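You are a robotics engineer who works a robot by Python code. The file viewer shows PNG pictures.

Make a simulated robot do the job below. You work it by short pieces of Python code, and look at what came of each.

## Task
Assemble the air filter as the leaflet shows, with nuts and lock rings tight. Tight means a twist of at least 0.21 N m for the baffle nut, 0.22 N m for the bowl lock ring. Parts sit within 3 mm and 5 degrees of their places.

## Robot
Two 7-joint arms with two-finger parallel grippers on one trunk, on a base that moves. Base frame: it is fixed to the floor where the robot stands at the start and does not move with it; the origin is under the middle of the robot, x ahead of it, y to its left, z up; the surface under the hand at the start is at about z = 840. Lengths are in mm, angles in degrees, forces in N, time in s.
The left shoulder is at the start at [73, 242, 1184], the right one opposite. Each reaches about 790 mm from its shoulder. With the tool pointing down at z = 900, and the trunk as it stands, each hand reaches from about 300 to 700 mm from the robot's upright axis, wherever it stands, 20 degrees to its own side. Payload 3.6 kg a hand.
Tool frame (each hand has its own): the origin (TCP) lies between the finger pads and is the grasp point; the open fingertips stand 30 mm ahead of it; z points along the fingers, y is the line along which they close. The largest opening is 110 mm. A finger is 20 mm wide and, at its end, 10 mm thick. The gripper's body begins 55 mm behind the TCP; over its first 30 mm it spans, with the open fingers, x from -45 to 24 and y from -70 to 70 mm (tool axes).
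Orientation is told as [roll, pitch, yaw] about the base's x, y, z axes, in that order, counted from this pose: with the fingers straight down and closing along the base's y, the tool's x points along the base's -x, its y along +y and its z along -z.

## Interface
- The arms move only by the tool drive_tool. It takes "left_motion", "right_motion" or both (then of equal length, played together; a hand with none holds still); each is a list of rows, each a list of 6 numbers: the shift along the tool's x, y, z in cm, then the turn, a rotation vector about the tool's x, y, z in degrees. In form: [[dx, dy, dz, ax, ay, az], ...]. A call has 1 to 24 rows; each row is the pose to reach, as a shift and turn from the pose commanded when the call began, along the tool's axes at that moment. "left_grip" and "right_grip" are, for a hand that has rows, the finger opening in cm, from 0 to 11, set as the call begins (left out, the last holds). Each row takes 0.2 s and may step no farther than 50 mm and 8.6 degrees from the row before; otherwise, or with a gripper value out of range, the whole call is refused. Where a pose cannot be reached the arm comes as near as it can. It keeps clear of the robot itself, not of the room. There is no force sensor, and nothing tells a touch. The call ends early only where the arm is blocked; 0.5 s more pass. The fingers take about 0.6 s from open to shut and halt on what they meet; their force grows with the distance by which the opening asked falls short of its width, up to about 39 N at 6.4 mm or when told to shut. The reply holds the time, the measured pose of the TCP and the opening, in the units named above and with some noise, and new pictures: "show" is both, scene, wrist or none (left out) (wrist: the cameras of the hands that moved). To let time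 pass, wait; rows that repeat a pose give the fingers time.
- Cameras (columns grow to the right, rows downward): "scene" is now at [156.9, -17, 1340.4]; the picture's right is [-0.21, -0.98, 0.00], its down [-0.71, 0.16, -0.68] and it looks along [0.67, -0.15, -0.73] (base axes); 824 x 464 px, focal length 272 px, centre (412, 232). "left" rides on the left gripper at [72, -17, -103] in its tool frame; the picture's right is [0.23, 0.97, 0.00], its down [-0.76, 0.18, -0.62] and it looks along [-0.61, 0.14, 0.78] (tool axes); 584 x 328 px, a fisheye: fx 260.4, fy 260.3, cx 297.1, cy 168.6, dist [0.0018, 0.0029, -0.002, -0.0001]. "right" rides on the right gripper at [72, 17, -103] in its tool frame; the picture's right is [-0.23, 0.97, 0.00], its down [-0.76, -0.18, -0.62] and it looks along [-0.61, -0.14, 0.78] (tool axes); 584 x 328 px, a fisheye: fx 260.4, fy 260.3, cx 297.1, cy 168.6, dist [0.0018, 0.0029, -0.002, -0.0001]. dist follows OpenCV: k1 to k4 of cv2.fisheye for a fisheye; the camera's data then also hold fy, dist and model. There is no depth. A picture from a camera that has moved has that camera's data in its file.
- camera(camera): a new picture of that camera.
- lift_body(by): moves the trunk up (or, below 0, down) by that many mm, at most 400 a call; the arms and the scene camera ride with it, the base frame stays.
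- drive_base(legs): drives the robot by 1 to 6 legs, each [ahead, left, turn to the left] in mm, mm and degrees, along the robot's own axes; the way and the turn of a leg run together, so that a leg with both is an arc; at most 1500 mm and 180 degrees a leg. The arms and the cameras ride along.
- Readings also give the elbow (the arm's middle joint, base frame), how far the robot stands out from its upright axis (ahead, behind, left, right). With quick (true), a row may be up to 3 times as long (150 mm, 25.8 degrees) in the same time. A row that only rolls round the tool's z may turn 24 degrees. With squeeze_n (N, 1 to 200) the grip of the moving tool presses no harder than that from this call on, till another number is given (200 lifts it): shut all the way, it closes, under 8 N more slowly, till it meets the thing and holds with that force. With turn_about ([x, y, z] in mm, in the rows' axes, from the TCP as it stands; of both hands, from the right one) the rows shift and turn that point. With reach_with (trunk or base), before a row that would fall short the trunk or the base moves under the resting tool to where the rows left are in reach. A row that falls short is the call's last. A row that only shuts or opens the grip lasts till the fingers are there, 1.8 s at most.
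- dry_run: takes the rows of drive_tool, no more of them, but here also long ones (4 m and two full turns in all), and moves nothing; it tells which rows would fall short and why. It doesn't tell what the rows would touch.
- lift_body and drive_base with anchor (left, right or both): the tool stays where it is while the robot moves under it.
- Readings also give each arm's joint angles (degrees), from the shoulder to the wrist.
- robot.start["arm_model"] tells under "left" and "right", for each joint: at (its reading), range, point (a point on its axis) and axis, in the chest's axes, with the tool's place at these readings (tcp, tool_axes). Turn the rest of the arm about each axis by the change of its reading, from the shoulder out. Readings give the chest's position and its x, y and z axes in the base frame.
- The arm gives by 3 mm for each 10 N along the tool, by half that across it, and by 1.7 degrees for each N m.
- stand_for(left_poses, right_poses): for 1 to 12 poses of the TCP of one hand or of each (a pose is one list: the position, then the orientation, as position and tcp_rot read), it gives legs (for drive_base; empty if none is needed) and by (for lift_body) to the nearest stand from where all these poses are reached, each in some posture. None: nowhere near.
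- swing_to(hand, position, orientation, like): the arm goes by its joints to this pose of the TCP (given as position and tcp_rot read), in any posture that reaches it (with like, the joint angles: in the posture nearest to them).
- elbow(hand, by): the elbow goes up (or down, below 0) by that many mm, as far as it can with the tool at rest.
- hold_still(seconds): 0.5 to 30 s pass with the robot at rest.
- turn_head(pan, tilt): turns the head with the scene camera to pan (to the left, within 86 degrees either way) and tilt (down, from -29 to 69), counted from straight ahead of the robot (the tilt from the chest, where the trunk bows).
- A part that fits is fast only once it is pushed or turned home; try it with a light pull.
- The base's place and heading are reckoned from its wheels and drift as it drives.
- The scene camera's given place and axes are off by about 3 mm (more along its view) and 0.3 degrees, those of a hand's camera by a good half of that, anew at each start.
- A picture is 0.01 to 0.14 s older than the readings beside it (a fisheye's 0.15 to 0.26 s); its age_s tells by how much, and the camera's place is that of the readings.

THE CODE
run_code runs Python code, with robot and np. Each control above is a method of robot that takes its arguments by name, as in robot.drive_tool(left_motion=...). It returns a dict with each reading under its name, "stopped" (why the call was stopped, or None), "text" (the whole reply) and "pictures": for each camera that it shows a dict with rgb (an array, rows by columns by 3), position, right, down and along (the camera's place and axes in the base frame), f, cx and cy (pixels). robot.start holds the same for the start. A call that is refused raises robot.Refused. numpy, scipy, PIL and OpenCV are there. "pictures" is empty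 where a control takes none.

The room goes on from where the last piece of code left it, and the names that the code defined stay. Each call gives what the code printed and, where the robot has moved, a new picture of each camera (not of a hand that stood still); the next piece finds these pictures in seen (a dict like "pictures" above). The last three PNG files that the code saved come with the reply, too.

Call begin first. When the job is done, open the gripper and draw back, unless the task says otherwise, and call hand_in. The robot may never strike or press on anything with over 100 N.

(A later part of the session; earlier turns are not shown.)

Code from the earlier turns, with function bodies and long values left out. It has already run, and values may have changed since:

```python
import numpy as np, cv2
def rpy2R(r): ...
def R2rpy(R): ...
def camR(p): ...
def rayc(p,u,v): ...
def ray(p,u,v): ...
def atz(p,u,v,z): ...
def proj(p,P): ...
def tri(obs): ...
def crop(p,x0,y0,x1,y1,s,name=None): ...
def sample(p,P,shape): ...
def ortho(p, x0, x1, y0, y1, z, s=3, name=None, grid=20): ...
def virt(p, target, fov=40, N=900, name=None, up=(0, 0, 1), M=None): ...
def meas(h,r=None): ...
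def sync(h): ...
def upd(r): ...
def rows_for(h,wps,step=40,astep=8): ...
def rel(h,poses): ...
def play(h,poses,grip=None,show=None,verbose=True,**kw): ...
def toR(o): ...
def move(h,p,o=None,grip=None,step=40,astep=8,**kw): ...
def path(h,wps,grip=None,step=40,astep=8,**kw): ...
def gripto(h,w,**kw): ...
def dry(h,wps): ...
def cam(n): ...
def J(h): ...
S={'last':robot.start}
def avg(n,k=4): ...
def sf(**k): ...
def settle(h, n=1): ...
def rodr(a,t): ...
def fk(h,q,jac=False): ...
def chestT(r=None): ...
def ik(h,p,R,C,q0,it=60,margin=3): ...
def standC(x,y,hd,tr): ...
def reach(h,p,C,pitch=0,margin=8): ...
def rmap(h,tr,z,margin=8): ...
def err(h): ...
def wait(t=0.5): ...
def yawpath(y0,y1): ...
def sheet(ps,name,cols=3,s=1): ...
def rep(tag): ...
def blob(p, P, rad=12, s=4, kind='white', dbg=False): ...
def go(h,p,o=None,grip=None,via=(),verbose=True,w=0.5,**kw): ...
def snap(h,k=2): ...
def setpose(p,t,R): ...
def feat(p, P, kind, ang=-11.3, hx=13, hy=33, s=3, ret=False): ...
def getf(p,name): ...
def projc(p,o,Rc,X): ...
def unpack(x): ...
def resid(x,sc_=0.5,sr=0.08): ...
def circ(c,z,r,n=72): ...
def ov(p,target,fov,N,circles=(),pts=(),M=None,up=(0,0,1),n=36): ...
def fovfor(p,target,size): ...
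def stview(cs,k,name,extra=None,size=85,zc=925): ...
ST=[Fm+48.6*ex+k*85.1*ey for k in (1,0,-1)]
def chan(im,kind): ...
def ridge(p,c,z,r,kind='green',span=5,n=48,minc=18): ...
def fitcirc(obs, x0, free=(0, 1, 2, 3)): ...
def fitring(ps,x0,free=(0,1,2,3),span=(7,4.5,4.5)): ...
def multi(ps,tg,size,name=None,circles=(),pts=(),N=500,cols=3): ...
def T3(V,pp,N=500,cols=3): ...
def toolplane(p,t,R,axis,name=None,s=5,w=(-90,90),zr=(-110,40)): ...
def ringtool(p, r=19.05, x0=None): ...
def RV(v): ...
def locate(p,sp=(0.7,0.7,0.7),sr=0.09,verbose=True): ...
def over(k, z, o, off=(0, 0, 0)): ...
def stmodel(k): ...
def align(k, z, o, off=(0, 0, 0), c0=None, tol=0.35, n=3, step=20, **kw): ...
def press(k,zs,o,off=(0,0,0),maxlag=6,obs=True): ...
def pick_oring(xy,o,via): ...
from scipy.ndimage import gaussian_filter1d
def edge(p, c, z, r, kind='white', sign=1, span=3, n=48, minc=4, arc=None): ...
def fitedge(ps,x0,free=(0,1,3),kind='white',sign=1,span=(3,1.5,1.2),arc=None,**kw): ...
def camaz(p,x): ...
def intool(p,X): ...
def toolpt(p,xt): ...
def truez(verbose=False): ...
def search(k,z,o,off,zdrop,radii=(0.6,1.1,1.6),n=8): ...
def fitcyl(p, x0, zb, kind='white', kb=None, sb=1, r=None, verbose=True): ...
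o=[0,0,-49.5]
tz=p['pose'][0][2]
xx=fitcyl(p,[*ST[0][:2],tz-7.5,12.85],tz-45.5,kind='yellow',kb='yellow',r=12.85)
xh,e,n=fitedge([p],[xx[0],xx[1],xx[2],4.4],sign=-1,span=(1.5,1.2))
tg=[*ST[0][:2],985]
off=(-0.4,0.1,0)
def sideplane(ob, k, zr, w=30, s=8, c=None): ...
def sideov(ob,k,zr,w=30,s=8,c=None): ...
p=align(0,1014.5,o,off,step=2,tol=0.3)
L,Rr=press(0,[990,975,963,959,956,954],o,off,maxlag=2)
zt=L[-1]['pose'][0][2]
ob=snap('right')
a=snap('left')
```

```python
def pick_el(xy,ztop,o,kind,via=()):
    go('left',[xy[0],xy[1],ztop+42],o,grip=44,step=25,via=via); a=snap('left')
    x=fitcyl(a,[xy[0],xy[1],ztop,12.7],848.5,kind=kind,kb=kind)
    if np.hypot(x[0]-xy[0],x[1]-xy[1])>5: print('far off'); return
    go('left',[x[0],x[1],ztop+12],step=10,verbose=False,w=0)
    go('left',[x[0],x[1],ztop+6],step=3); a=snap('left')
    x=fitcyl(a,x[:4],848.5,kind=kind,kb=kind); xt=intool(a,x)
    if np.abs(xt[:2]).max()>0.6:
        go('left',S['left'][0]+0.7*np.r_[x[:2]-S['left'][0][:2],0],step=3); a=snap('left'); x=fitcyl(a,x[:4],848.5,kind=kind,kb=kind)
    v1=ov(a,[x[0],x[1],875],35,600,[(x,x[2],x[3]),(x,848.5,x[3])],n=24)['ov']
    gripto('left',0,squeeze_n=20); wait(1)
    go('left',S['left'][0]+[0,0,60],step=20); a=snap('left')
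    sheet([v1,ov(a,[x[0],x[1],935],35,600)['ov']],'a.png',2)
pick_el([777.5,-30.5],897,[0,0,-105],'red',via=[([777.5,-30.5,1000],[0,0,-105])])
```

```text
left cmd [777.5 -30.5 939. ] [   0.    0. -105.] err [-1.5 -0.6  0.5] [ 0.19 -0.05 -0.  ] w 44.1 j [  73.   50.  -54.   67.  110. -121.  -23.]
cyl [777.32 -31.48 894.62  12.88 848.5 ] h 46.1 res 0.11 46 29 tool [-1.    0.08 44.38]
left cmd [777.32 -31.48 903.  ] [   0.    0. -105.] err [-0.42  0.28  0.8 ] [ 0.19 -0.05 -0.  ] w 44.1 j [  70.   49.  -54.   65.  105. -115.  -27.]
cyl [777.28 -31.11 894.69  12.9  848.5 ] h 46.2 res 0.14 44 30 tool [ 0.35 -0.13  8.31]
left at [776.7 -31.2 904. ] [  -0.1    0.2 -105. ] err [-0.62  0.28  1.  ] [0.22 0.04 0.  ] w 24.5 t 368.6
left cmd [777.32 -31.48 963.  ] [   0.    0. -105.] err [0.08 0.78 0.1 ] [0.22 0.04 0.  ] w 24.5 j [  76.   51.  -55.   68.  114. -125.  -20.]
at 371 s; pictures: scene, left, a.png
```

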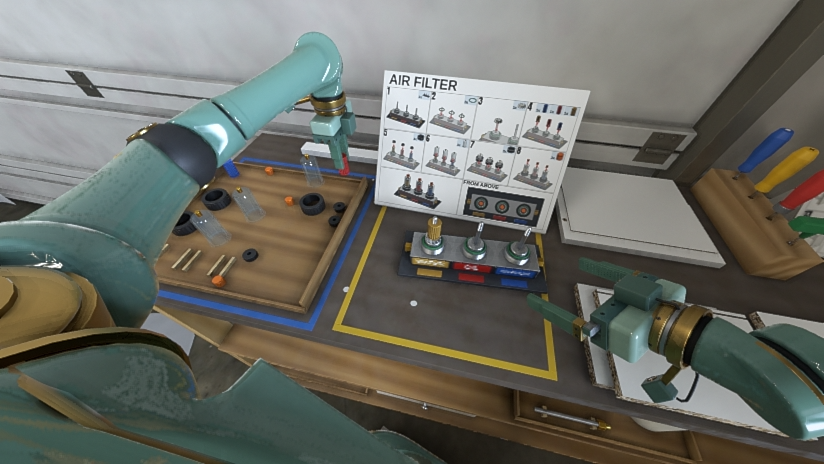

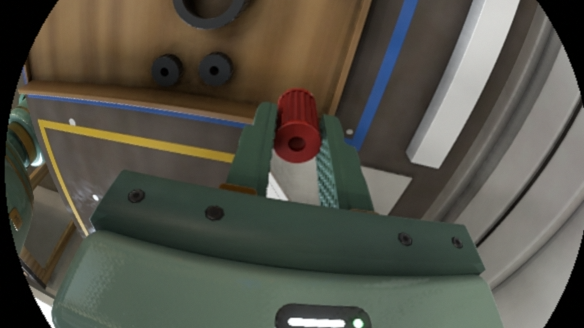

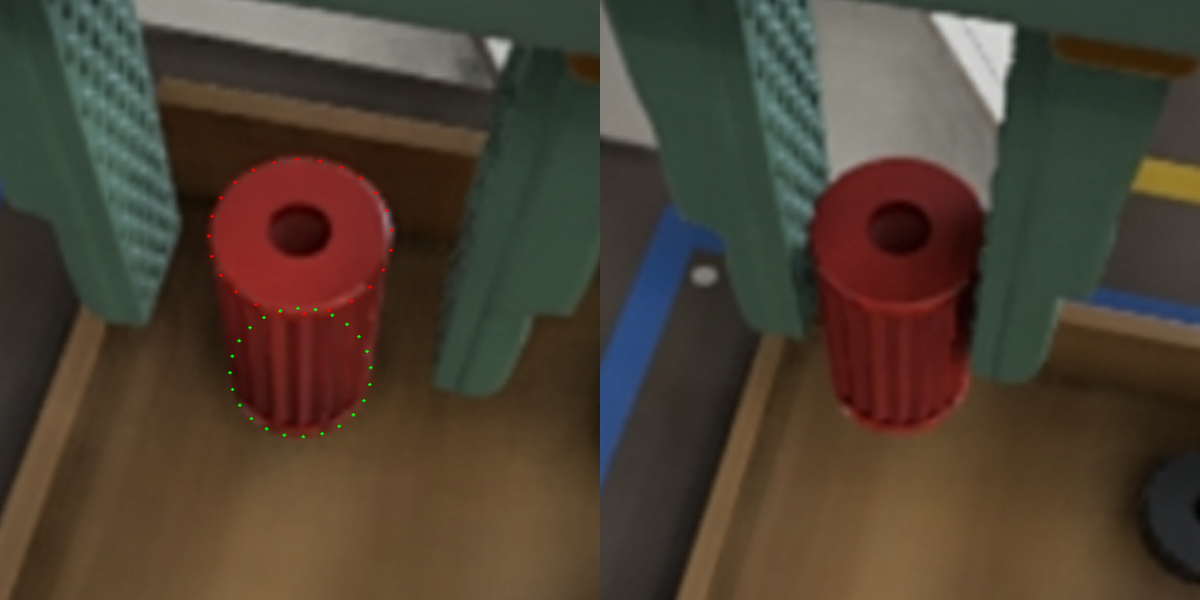

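```python
o=[0,0,-59.5]; off=(0.2,0,0)
go('left',over(1,1045,o,off),o,via=[([777,-30,1045],[0,0,-105]),([680,-30,1045],[0,0,-90]),([570,-150,1045],o)],w=0)
go('left',over(1,1029,o,off),o,step=5,w=0,verbose=False)
p=align(1,1025,o,off,step=2,tol=0.35); ob=snap('right')
def sideedges(ob,k,z0,z1,kind,w=22,c=None):
    im,u,z,rt=sideplane(ob,k,(z0,z1),w,8,c); f=chan(im,kind).mean(0); g=gaussian_filter1d(f,3,order=1)
    def pk(g,m):
        i=np.argmax(g*m); ww=np.clip(g[max(0,i-10):i+11]-0.4*g[i],0,None); return (ww*u[max(0,i-10):i+11]).sum()/ww.sum()
    l=pk(g,u<0); r_=pk(-g,u>0); return round(l,2),round(r_,2),round((l+r_)/2,2)
print('part',sideedges(ob,1,974,985,'red'),'stud',sideedges(ob,1,950,962,'dark',7),sideedges(ob,1,912,925,'dark',7))
tg=[*ST[1][:2],985]
sheet([ov(p,tg,30,720,[(ST[1],966,3)],n=24)['ov'],sideov(ob,1,(935,1025),45,8)],'a.png',2)
```

```text
left cmd [ 544.62 -315.39 1045.  ] [  0.    0.  -59.5] err [-1.12 -0.71  0.7 ] [ 0.19 -0.12 -0.1 ] w 24.5 j [ 101.   22.  -82.   90.  134. -122.   81.]
 align z 1025 e [ 0.1   0.19 -0.32] rot [ 0.02 -0.01 -0.02]
part (np.float64(-12.61), np.float64(11.12), np.float64(-0.74)) stud (np.float64(-5.02), np.float64(1.86), np.float64(-1.58)) (np.float64(-0.01), np.float64(3.79), np.float64(1.89))
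at 377 s; pictures: scene, left, a.png
```

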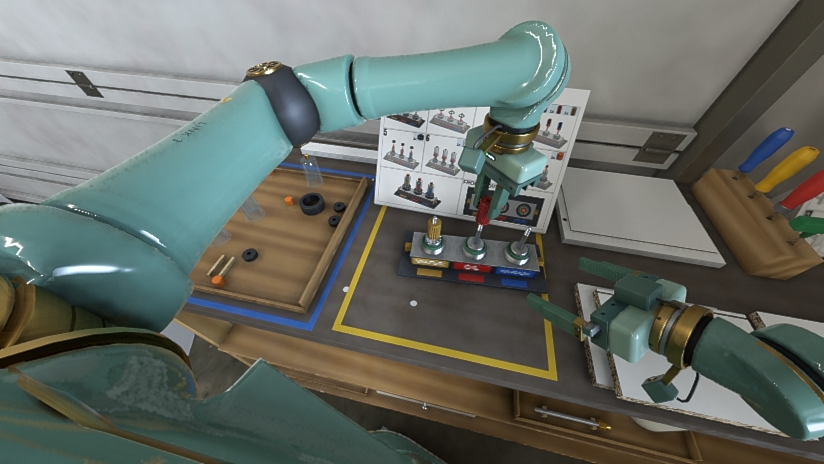

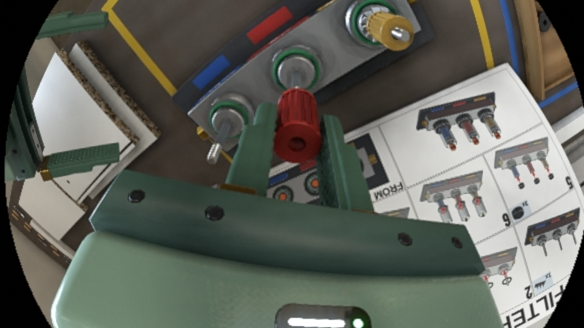

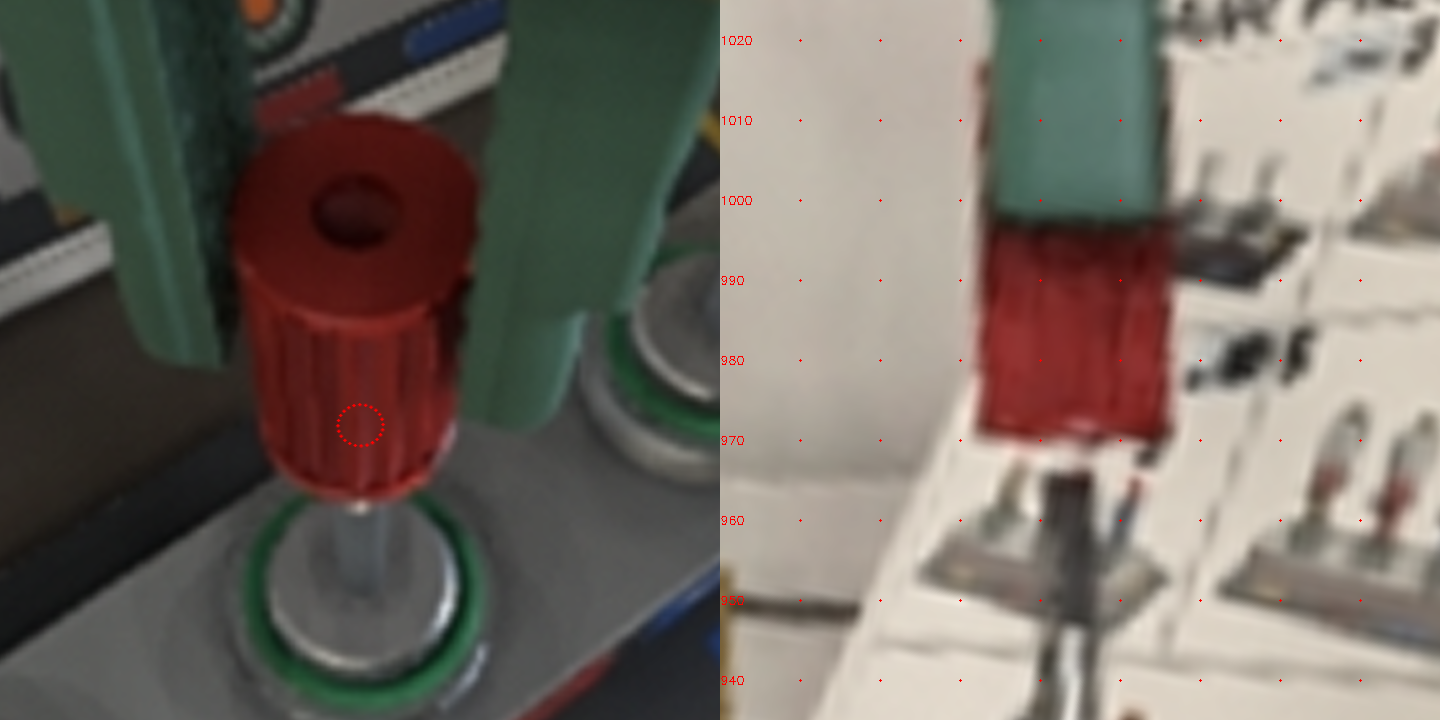

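```python
off=(-0.2,0,0)
L,Rr=press(1,[1022,1020,1018,1015,1010],o,off,maxlag=2)
if L[-1]['pose'][0][2]<1012:
    L,Rr=press(1,[995,975,963,959,956,954],o,off,maxlag=2)
    zt=L[-1]['pose'][0][2]
    if zt<962:
        go('left',over(1,zt-0.3,o,off)+S['c'],o,step=3,verbose=False,w=0)
        gripto('left',44); wait(0.5)
        go('left',over(1,1020,o),o,step=20,w=0)
ob=snap('right'); sheet([sideov(q,1,(880,1000),30,7) for q in (Rr[-1],ob)],'b.png',2)
```

```text
z 1022 true z 1022.0 read z 1021.7 e [-0.69  0.21  0.01] rot [ 0.01  0.03 -0.03] w 24.5
 z 1020 true z 1019.6 read z 1020.6 e [-0.64  0.37 -0.45] rot [ 0.02  0.03 -0.03] w 24.5
 z 1018 true z 1017.1 read z 1017.6 e [-0.27  0.   -0.87] rot [ 0.    0.01 -0.03] w 24.5
 z 1015 true z 1014.1 read z 1013.6 e [ 0.07 -0.15 -0.88] rot [-0.   -0.   -0.03] w 24.5
 z 1010 true z 1009.0 read z 1009.7 e [-0.02 -0.07 -1.04] rot [ 0.   -0.   -0.03] w 24.5
 z 995 true z 993.1 read z 994.2 e [-0.3  -0.14 -1.94] rot [ 0.    0.01 -0.04] w 24.5
 z 975 true z 974.3 read z 976.7 e [-0.25 -0.62 -0.72] rot [-0.01  0.01 -0.03] w 24.5
 z 963 true z 962.1 read z 963.6 e [-1.   -0.33 -0.92] rot [-0.    0.02 -0.03] w 24.5
 z 959 true z 957.8 read z 959.2 e [-0.88 -0.74 -1.24] rot [-0.01  0.02 -0.02] w 24.5
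 z 956 true z 957.8 read z 959.1 e [-0.89 -0.8   1.77] rot [-0.02  0.02 -0.03] w 24.5
 z 954 true z 957.7 read z 959.1 e [-0.79 -0.84  3.75] rot [-0.02  0.02 -0.03] w 24.5
left at [ 542.5 -314.9  957.5] [  0.1   0.1 -59.5] err [-1.91  0.15  0.05] [ 0.14 -0.04 -0.  ] w 44.5 t 392.9
left cmd [ 544.52 -315.22 1020.  ] [  0.    0.  -59.5] err [-0.92 -1.28  0.3 ] [ 0.14 -0.04 -0.  ] w 44.5 j [  96.   22.  -81.   91.  129. -121.   80.]
at 395 s; pictures: scene, left, b.png
```

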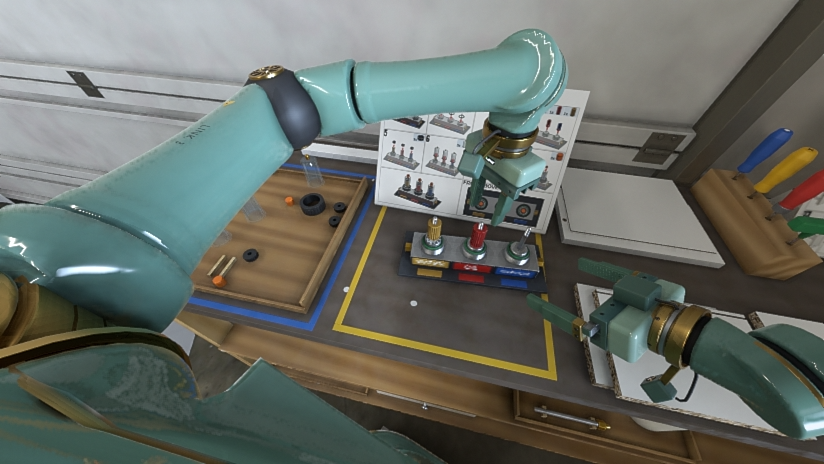

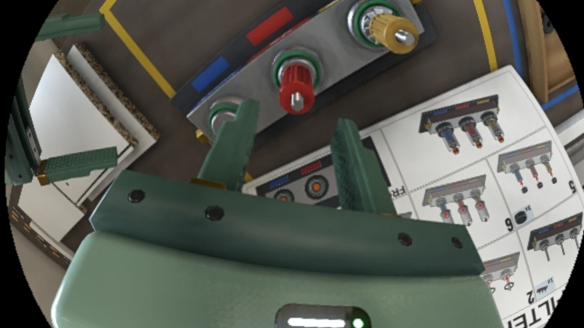

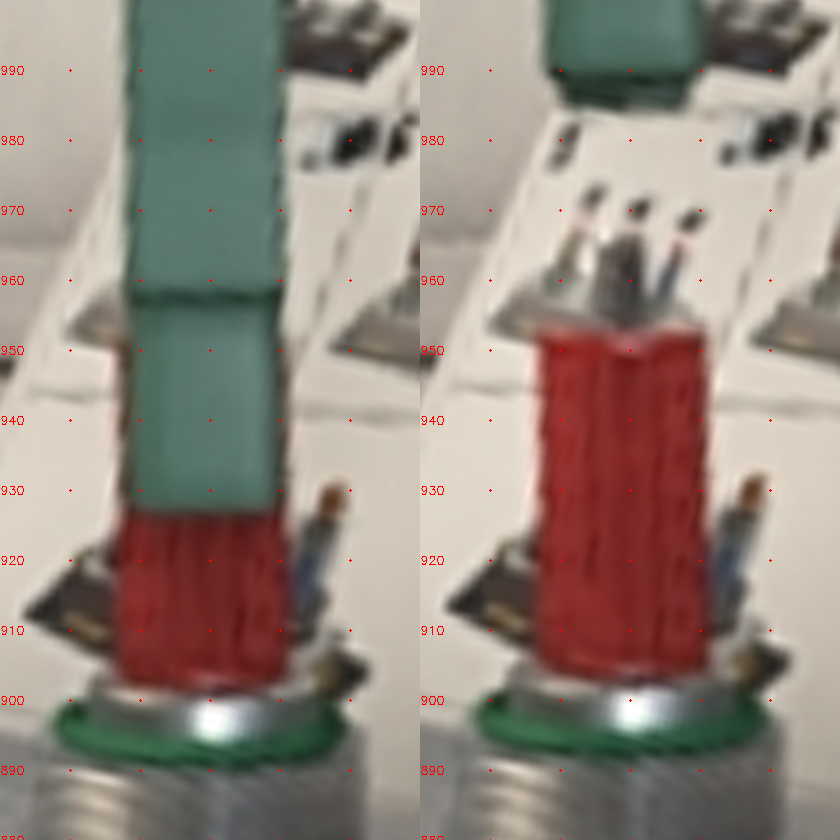

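```python
go('left',[700,200,1040],[0,0,-60],via=[([570,-100,1040],[0,0,-60])],w=0)
for o_ in ([0,-25,10],[0,-30,-15],[0,-35,-15]):
    print(o_); dry('left',[([760,250,1030],[0,-15,-15]),([835,290,950],o_),([848,296,900],o_)])
go('left',[810,285,985],[0,-25,-15],via=[([760,250,1030],[0,-15,-15])])
a=snap('left'); b_=a
sheet([ortho(a,760,940,200,400,850,4),ortho(a,760,940,200,400,885,4)],'a.png',2)
```

```text
left cmd [ 700.  200. 1040.] [  0.   0. -60.] err [0.9 0.3 0.3] [ 0.   0.  -0.1] w 44.5 j [  87.   90.  -70.   86.  132. -123.    8.]
[0, -25, 10]
every row is in reach
[0, -30, -15]
every row is in reach
[0, -35, -15]
every row is in reach
left cmd [810. 285. 985.] [  0. -25. -15.] err [1.  0.8 0.3] [-0.09  0.02  0.16] w 44.5 j [ 78.  88. -73.  60. 117. -73.   7.]
at 401 s; pictures: scene, left, a.png
```

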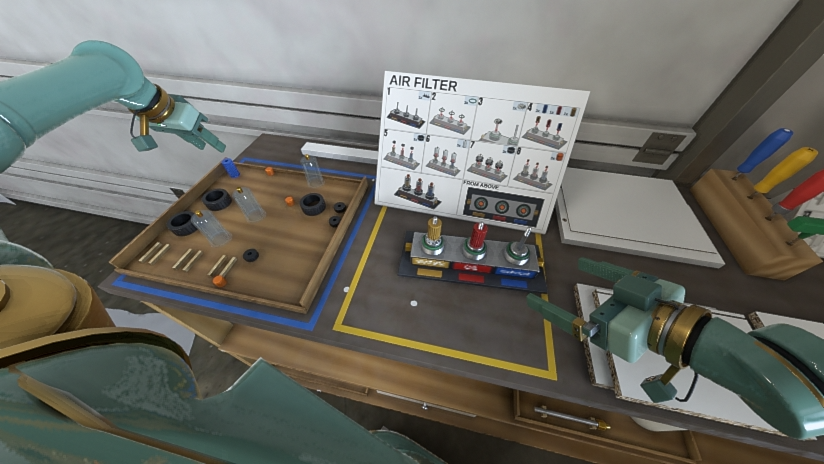

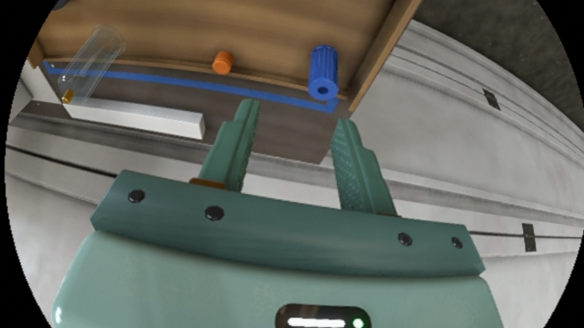

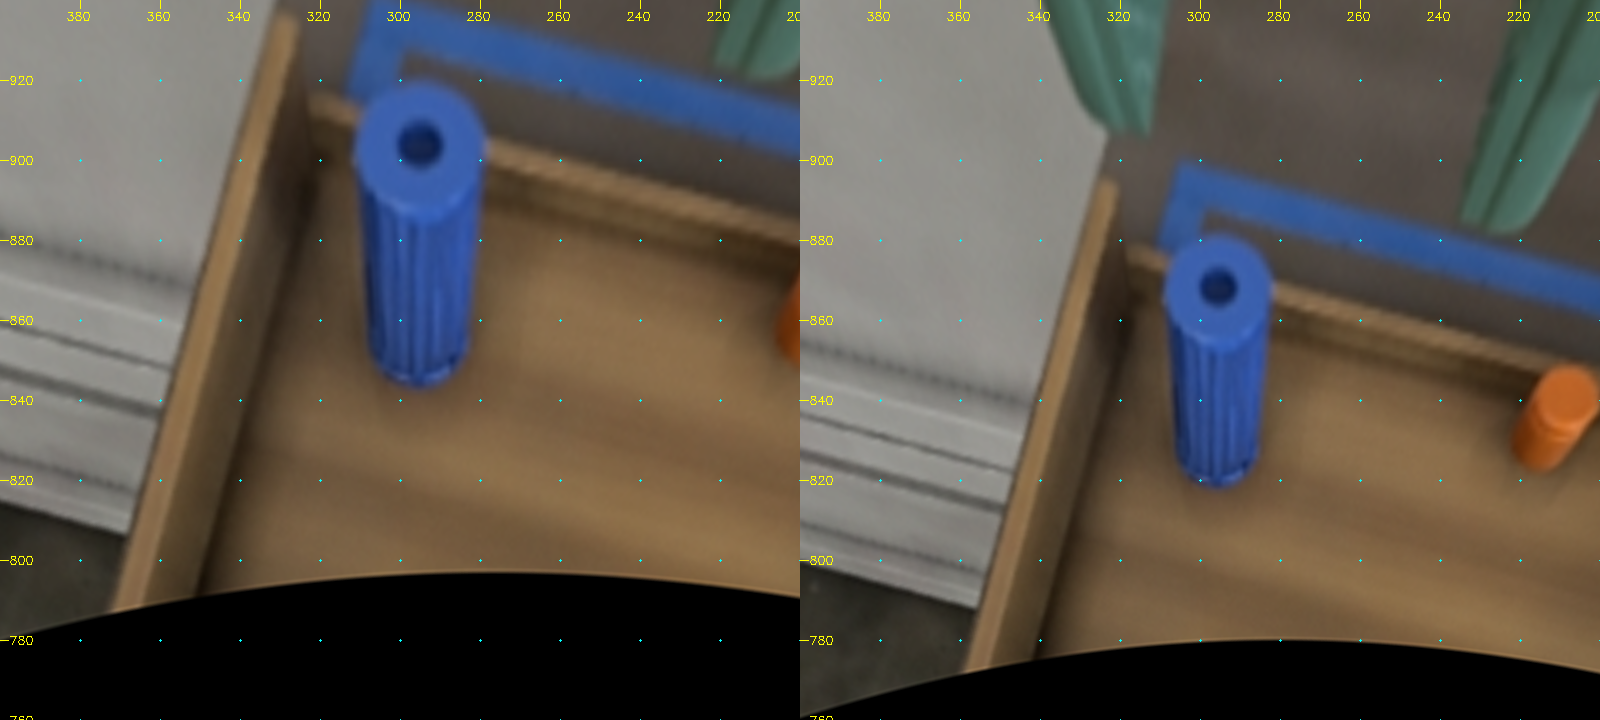

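```python
xb=fitcyl(b_,[856.5,295.5,895,12.8],848.5,kind='blue',kb='blue')
ob_=[0,-28,-15]; Rb=toR(ob_)
G=np.array([xb[0],xb[1],880.])-18*Rb[:,2]
go('left',G-45*Rb[:,2],ob_,grip=37,step=25); a=snap('left')
xb=fitcyl(a,xb[:4],848.5,kind='blue',kb='blue')
G=np.array([xb[0],xb[1],880.])-18*Rb[:,2]
go('left',G,ob_,step=8); a2=snap('left')
xb2=fitcyl(a2,xb[:4],848.5,kind='blue',kb='blue'); print(intool(a2,[xb2[0],xb2[1],848.5]))
multi([a,a2],[xb[0],xb[1],872],90,'a.png',circles=[(xb2,xb2[2],xb2[3]),(xb2,848.5,xb2[3])],cols=2,N=650);
```

```text
cyl [857.93 295.32 893.4   13.54 848.5 ] h 44.9 res 0.26 41 30 tool [ -0.83  22.37 101.46]
left cmd [829.36 302.97 935.63] [  0. -28. -15.] err [0.74 0.03 0.17] [0. 0. 0.] w 37.5 j [ 72.  82. -75.  48. 124. -62.  -8.]
cyl [858.71 295.72 893.61  14.07 848.5 ] h 45.1 res 0.19 29 28 tool [-6.96  0.59 51.29]
left cmd [850.54 297.91 895.89] [  0. -28. -15.] err [ 0.66 -1.31  0.01] [0. 0. 0.] w 37.5 j [ 70.  71. -73.  30. 127. -62. -18.]
cyl [857.83 297.52 895.51  12.86 848.5 ] h 47.0 res 0.15 34 30 tool [-6.12  1.51  3.69]
[15.95  1.51 45.2 ]
at 405 s; pictures: scene, left, a.png
```

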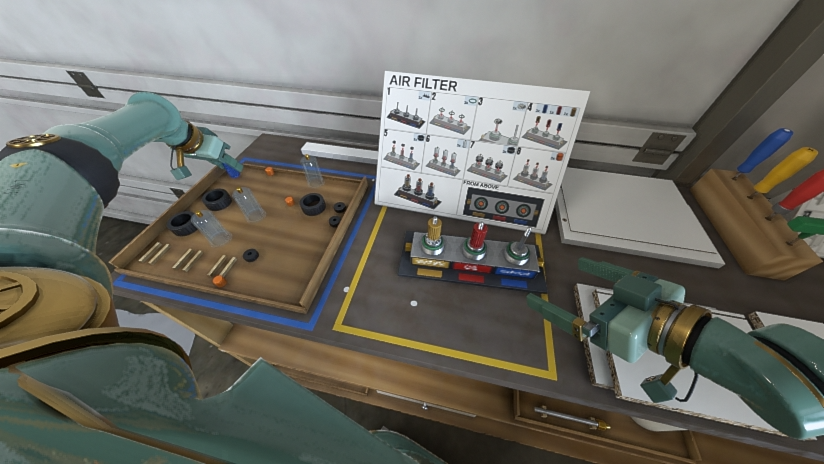

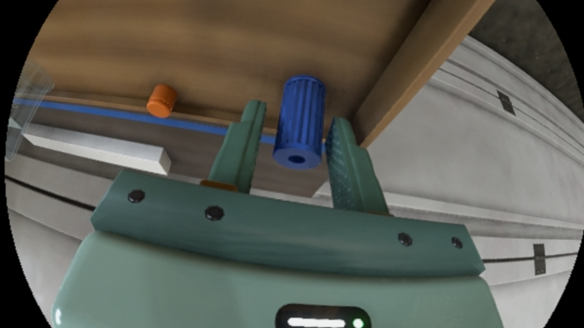

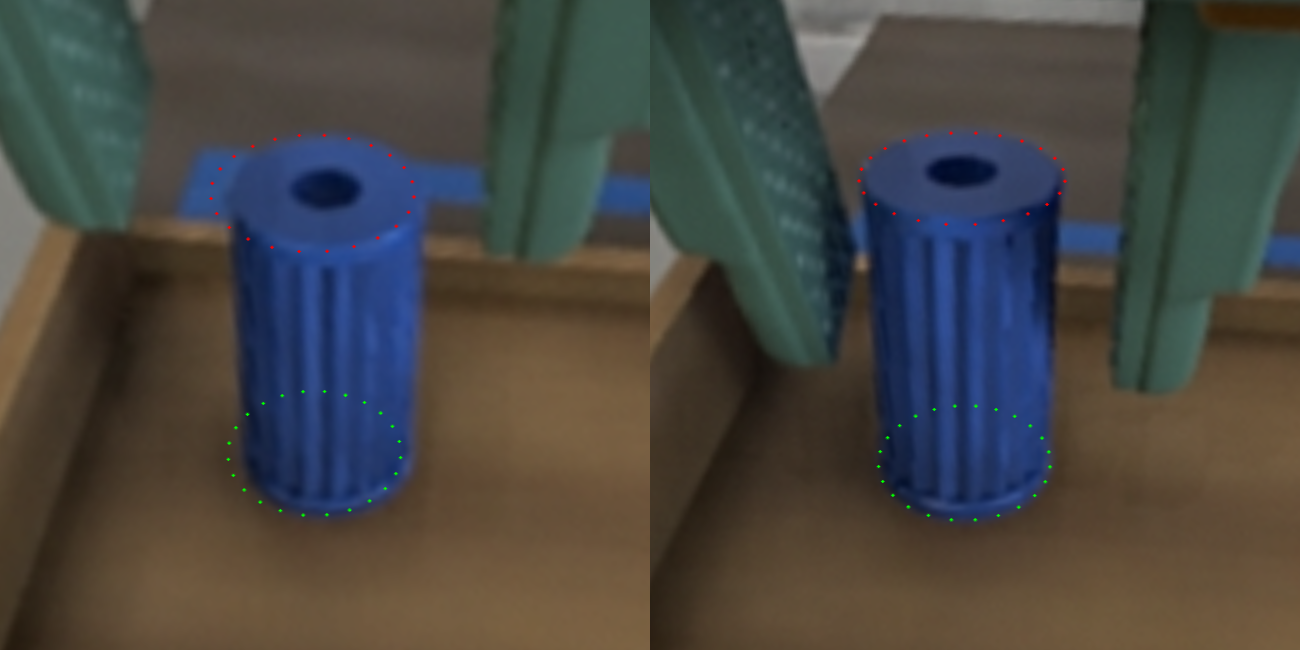

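```python
go('left',G+1.2*Rb[:,1],ob_,step=8,verbose=False)
gripto('left',0,squeeze_n=25); wait(1)
go('left',G+[-10,0,60],ob_,step=15,w=0)
o=[0,-28,-74]; off=(15.0,0,45.5)
dz=(toR(o)@np.array(off))[2]; print('bottom below TCP',dz)
go('left',over(2,1040,o,off),o,via=[([780,270,1040],ob_),([680,50,1050],[0,-28,-30]),([600,-200,1050],[0,-28,-60])],w=0)
go('left',over(2,1022,o,off),o,step=5,w=0,verbose=False)
p=align(2,1018,o,off,step=2,tol=0.35,n=1); ob=snap('right')
print('part',sideedges(ob,2,973,982,'blue'))
tg=[*ST[2][:2],985]
sheet([ov(p,tg,36,720,[(ST[2],966,3)],n=24)['ov'],sideov(ob,2,(935,1025),45,8)],'a.png',2)
```

```text
left at [850.6 297.8 896.1] [  0.1 -28.  -15. ] err [-0.26 -1.27  0.21] [ 0.09 -0.02  0.05] w 23.9 t 407.4
left cmd [840.54 297.91 955.89] [  0. -28. -15.] err [ 0.56 -0.91 -1.29] [ 0.09 -0.02  0.05] w 24.0 j [ 75.  80. -72.  44. 121. -68.  -6.]
bottom below TCP -47.21618891686953
left cmd [ 526.32 -391.01 1040.  ] [ -0. -28. -74.] err [-0.72 -0.29 -1.  ] [-0.29 -0.08 -0.  ] w 24.0 j [ 88.  22. -72. 101.  97. -97.  61.]
 align z 1018 e [0. 0. 0.] rot [0. 0. 0.]
part (np.float64(-14.64), np.float64(9.02), np.float64(-2.81))
at 418 s; pictures: scene, left, a.png
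```

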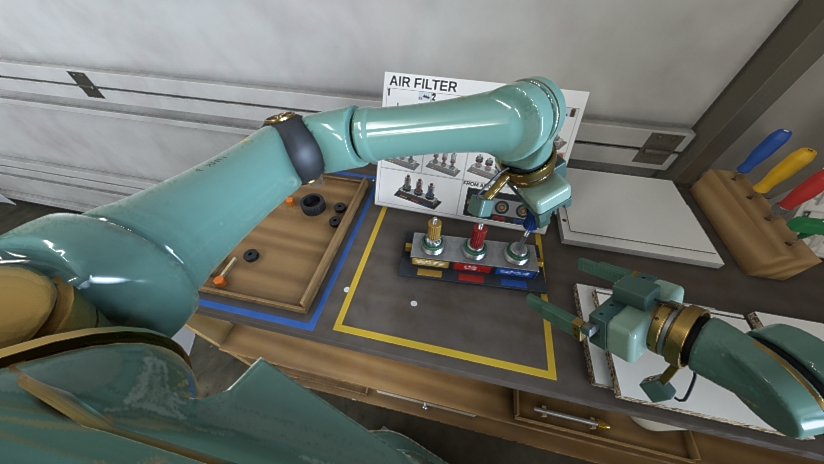

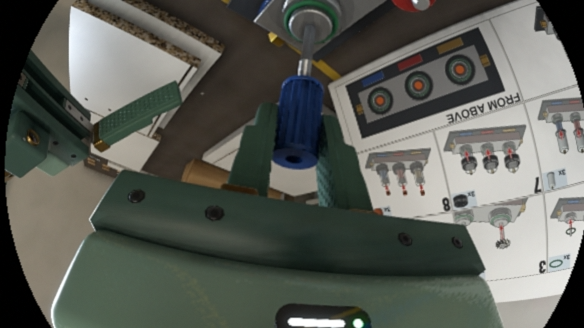

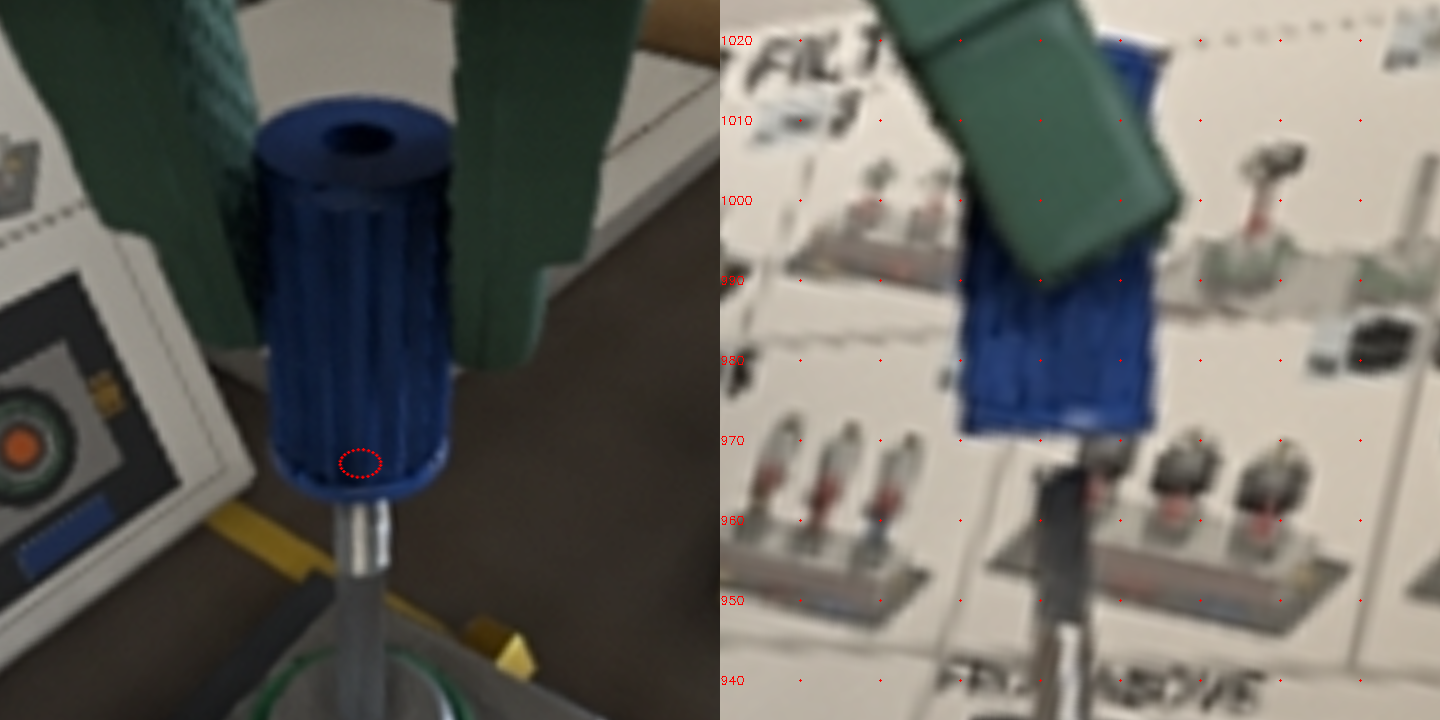

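```python
def sidez(ob,k,z0,z1,kind,u0=-8,u1=6,sign=1):
    im,u,z,rt=sideplane(ob,k,(z0,z1),20,8); f=chan(im,kind)[:,(u>u0)&(u<u1)].mean(1); g=-sign*gaussian_filter1d(f,3,order=1); return round(z[np.argmax(g)],1)
im,u,z,rt=sideplane(ob,2,(950,960)); S['c']=S['c']+0.5*rt
Rr=[]
for z in (1015,1013,1011,1008,1003):
    go('left',over(2,z,o,off)+S['c'],o,step=2,verbose=False); q=snap('right'); Rr.append(q)
    zb=sidez(q,2,z-55,z-38,'blue',-13,-7); print(z,'bottom',zb,'expected',z-47.4,'read',meas('left')[0][2])
    if zb>z-47.4+2.5: break
sheet([sideov(q,2,(940,1020),25,7) for q in Rr],'a.png',5)
```

```text
1015 bottom 968.2 expected 967.6 read 1013.6
1013 bottom 966.0 expected 965.6 read 1012.4
1011 bottom 964.6 expected 963.6 read 1012.3
1008 bottom 962.4 expected 960.6 read 1008.8
1003 bottom 957.2 expected 955.6 read 1003.9
at 424 s; pictures: scene, left, a.png
```

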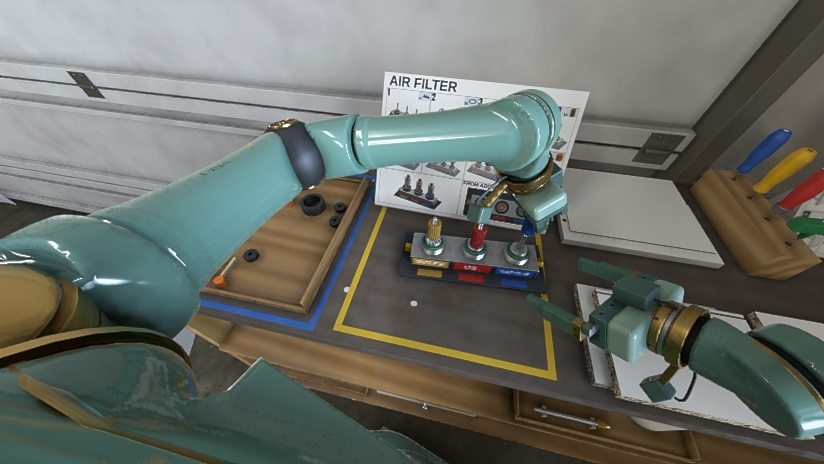

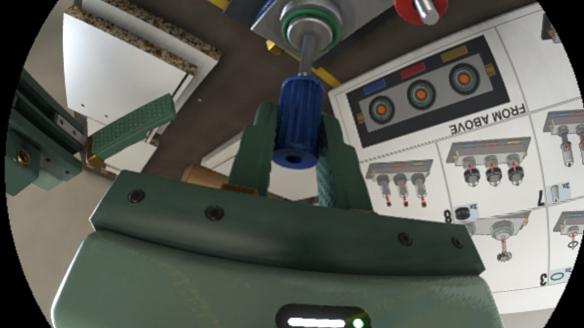

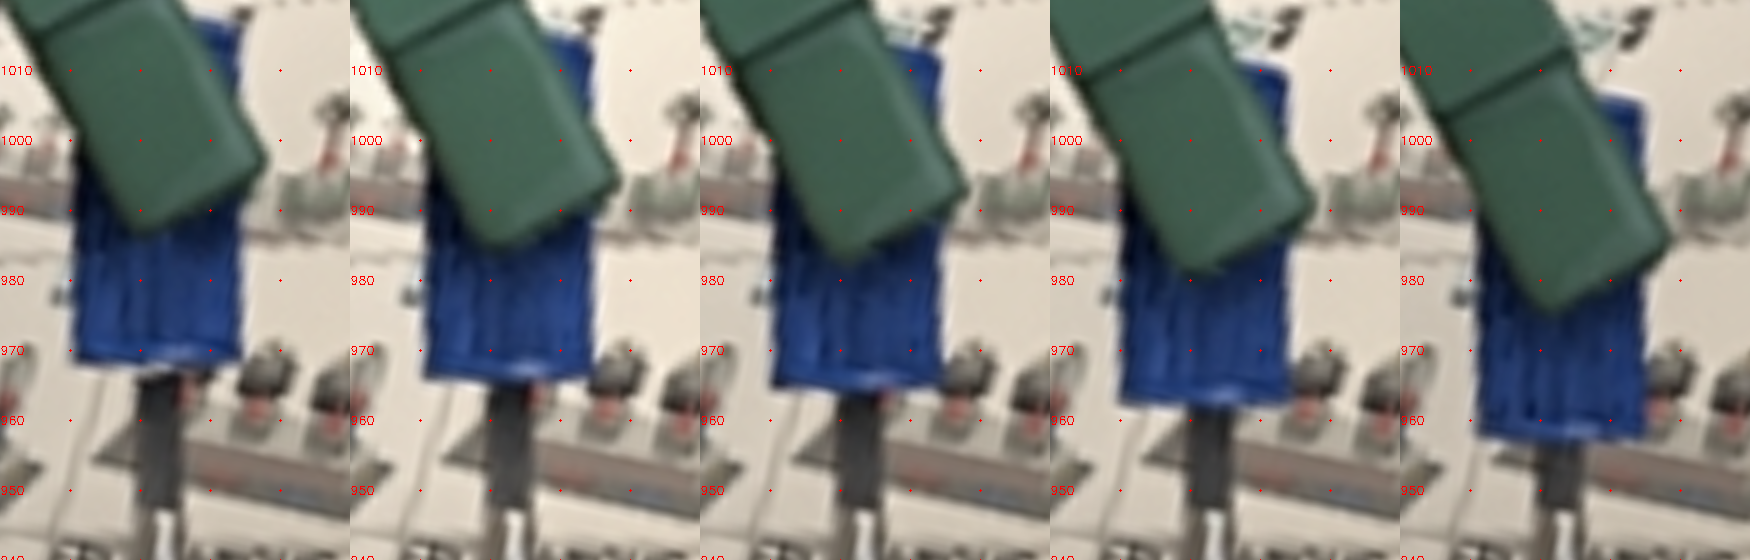

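```python
for z in (985,965,955,951,949):
    go('left',over(2,z,o,off)+S['c'],o,step=5,verbose=False); q=snap('right')
    zb=sidez(q,2,z-55,z-38,'blue',-11,-7); print(z,'bottom',zb,'expected',z-47.4,'read',meas('left')[0][2])
    if zb>z-47.4+3: break
if z<956:
    gripto('left',42); wait(0.5)
    go('left',S['left'][0]+[0,0,75],o,step=20,w=0)
    go('left',[560,-150,1040],[0,0,-75],w=0)
ob=snap('right'); virt(ob,[545,-330,925],45,1300,'a.png',M=700);
```

```text
985 bottom 938.2 expected 937.6 read 986.1
965 bottom 917.4 expected 917.6 read 965.2
955 bottom 906.8 expected 907.6 read 956.3
951 bottom 902.8 expected 903.6 read 951.4
949 bottom 902.8 expected 901.6 read 951.4
left at [ 526.7 -391.1  947.2] [  0.4 -27.8 -74.1] err [ 0.24  0.39 -1.8 ] [ 0.29 -0.28  0.09] w 41.4 t 430.9
left cmd [ 526.46 -391.49 1024.  ] [ -0. -28. -74.] err [ 0.44 -0.01  0.6 ] [ 0.19 -0.31 -0.01] w 41.4 j [ 87.  22. -73. 100.  95. -96.  61.]
left cmd [ 560. -150. 1040.] [  0.   0. -75.] err [-0.6 -1.7 -1.9] [-0.19 -0.05  0.  ] w 41.4 j [ 100.   53.  -83.  116.  135. -119.   59.]
at 435 s; pictures: scene, left, a.png
```

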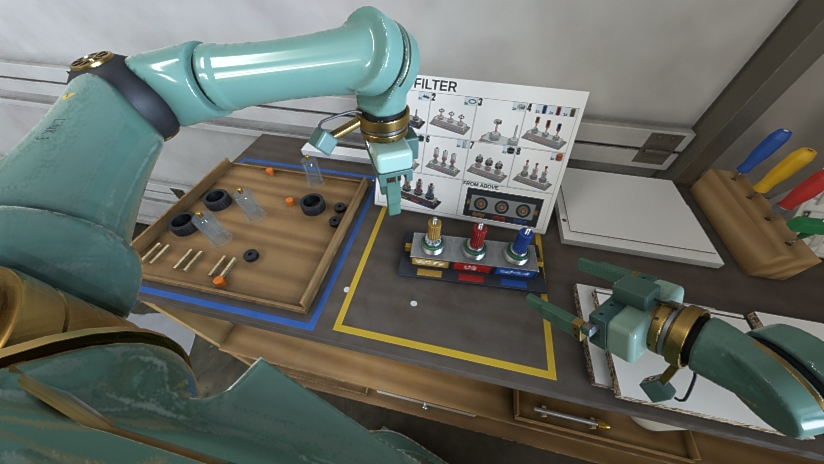

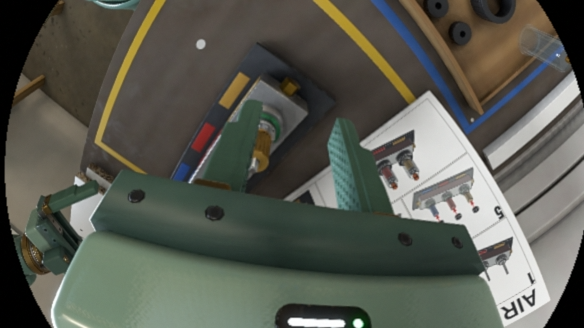

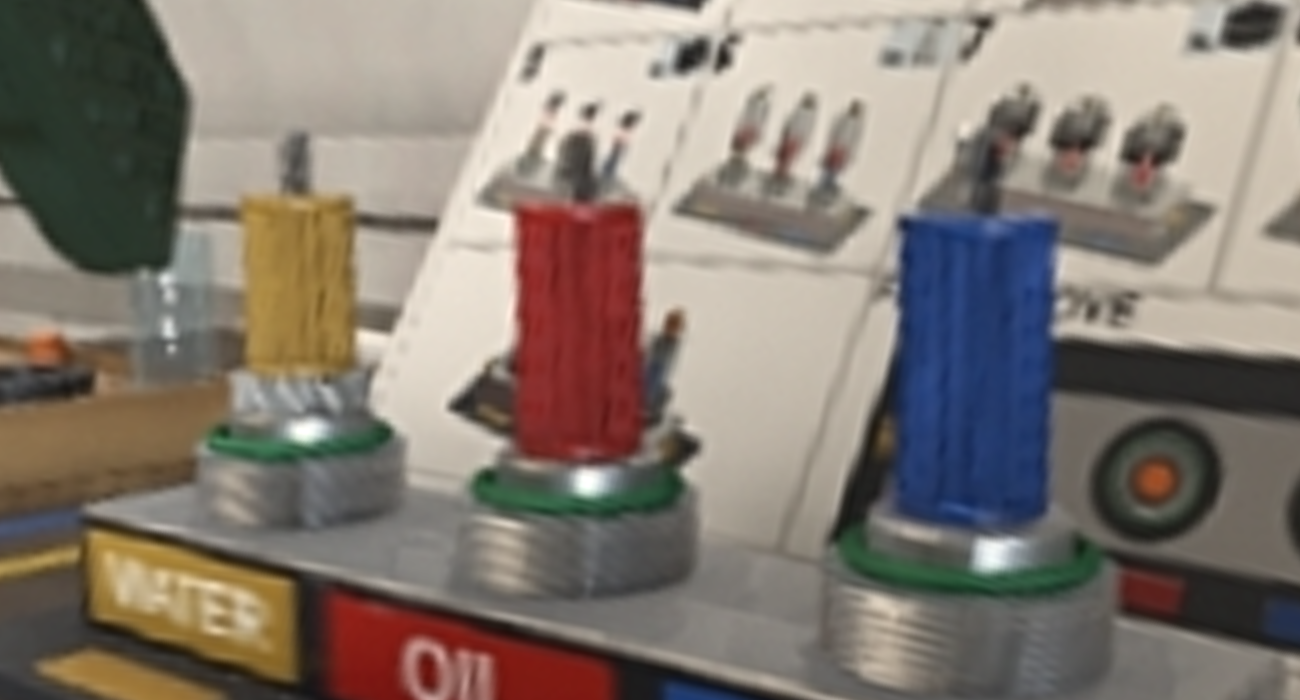

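```python
o=[0,0,-105]
go('left',[574,155,915],o,grip=44,via=[([575,100,1030],[0,0,-90]),([574,155,1000],o)],step=30)
a=snap('left')
x,e,n=fitedge([a],[574,155,860,3.8],kind='white',sign=-1,span=(3,1.5,1.2),minc=1.5); print(x,e,n)
x2=fitcyl(a,[x[0],x[1],860,13.7],848.5,kind='dark',kb='dark')
ims=ov(a,[x[0],x[1],855],20,700,[(x,860,13.7),(x,848.5,13.7),(x,860,3.8)],n=24)['ov']
def gam(im,g=0.6): return (255*(im/255.)**g).astype(np.uint8)
sheet([gam(ims),ortho(a,505,645,85,225,850,5)],'a.png',2)
```

```text
left cmd [574. 155. 915.] [   0.    0. -105.] err [ 0.  -1.1  0.5] [0.  0.  0.1] w 43.7 j [ 91. 105. -98. 121. 110. -90. -32.]
[571.58 157.95 860.     4.13] 0.09 48
cyl [571.68 156.91 855.6   14.9  848.5 ] h 7.1 res 0.11 37 30 tool [ 1.24 -2.74 59.4 ]
at 439 s; pictures: scene, left, a.png
```

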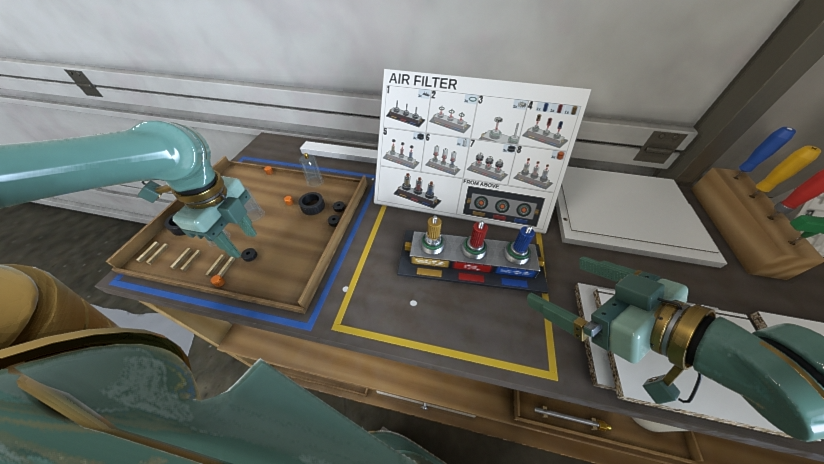

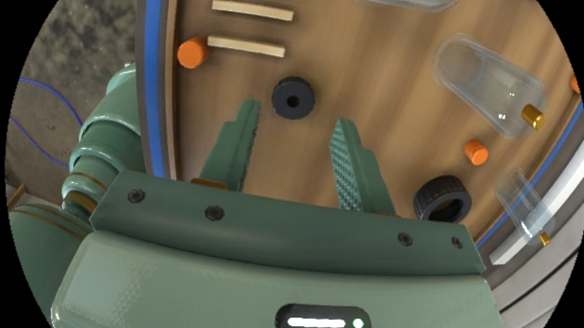

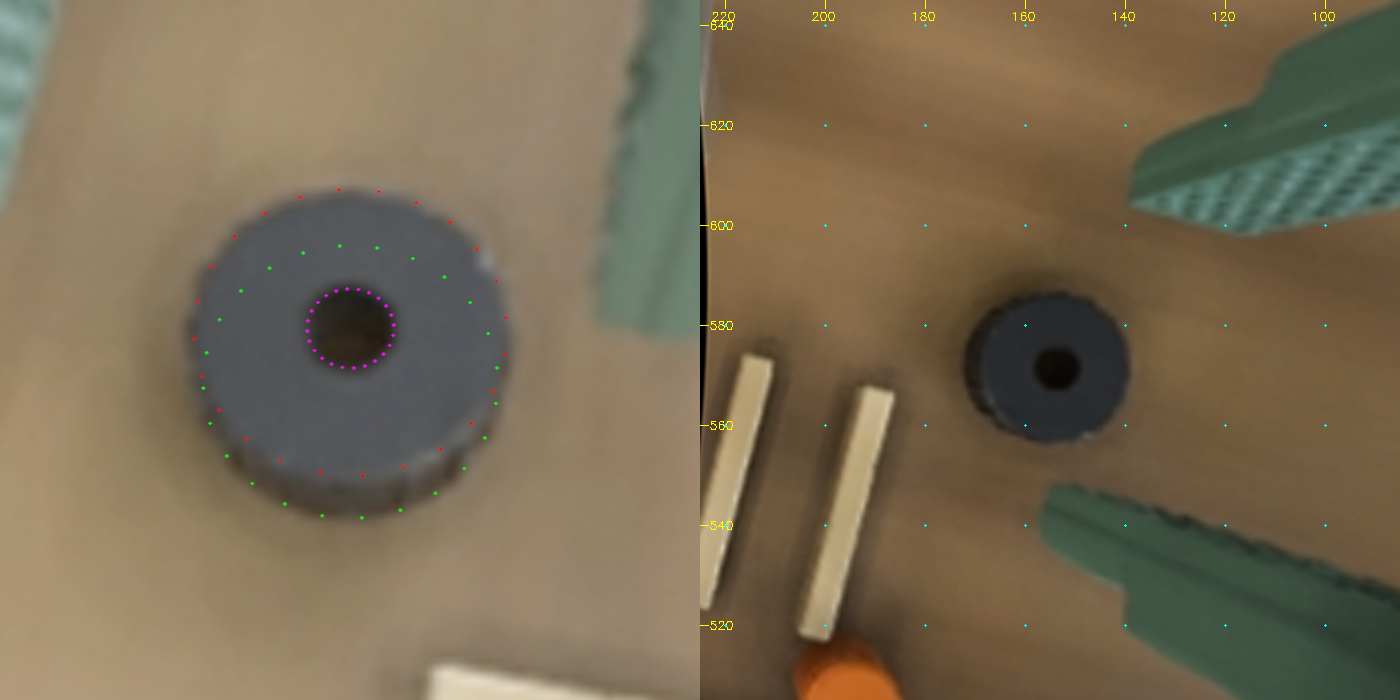

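```python
def nutfit(p,x0,zt):
    x,e,n=fitedge([p],[x0[0],x0[1],zt,4.1],kind='white',sign=-1,span=(2.5,1.5,1.2),minc=1.2)
    xo,e2,n2=fitedge([p],[x[0],x[1],zt,13.9],free=(3,),kind='dark',sign=1,span=(1.5,1.2),arc=(180,80))
    print('nut',x,e,n,'R',xo[3].round(2),e2,n2,'tool',intool(p,x)); return x
def pick_nut(xy,o,grip=44):
    go('left',[xy[0],xy[1],888],o,step=10,verbose=False); a=snap('left'); x=nutfit(a,xy,858.7)
    go('left',[x[0],x[1],880],step=3); a=snap('left'); x=nutfit(a,x,858.7); xt=intool(a,x)
    if np.abs(xt[:2]).max()>0.5:
        go('left',S['left'][0]+0.7*np.r_[x[:2]-S['left'][0][:2],0],step=3); a=snap('left'); x=nutfit(a,x,858.7)
    v1=ov(a,[x[0],x[1],855],30,600,[(x,x[2],13.9)],n=24)['ov']
    gripto('left',0,squeeze_n=25); wait(1)
    go('left',S['left'][0]+[0,0,60],step=20); a=snap('left'); x=nutfit(a,x,918.7)
    sheet([gam(v1),gam(ov(a,[x[0],x[1],915],30,600)['ov'])],'a.png',2); return intool(a,x)
xt=pick_nut([571.5,157.4],o)
```

```text
nut [571.88 156.93 858.7    4.22] 0.06 48 R 13.8 0.15 48 tool [-0.36  0.49 29.3 ]
left cmd [571.88 156.93 880.  ] [   0.    0. -105.] err [-0.18  0.97  0.1 ] [0.  0.  0.2] w 43.7 j [  88.  104. -102.  119.  104.  -82.  -34.]
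nut [572.24 156.16 858.7    4.19] 0.05 48 R 13.81 0.2 48 tool [-0.65  0.55 21.3 ]
left cmd [572.13 156.39 880.  ] [   0.    0. -105.] err [-0.13  1.41 -0.3 ] [0.  0.  0.2] w 43.7 j [  88.  104. -102.  119.  104.  -82.  -34.]
nut [572.1  155.46 858.7    4.23] 0.06 48 R 13.82 0.19 48 tool [-0.9   0.21 21.3 ]
left at [570.9 156.2 881.1] [  -0.1    0.  -105. ] err [-1.23 -0.19  1.1 ] [0.03 0.1  0.  ] w 26.2 t 443.7
left cmd [572.13 156.39 940.  ] [   0.    0. -105.] err [-0.13  0.61 -1.9 ] [-0.07  0.12  0.2 ] w 26.2 j [ 92. 107. -95. 122. 115. -96. -30.]
nut [572.   154.79 918.7    3.79] 0.17 48 R 13.21 0.16 48 tool [-1.57  0.29 21.3 ]
at 446 s; pictures: scene, left, a.png
```

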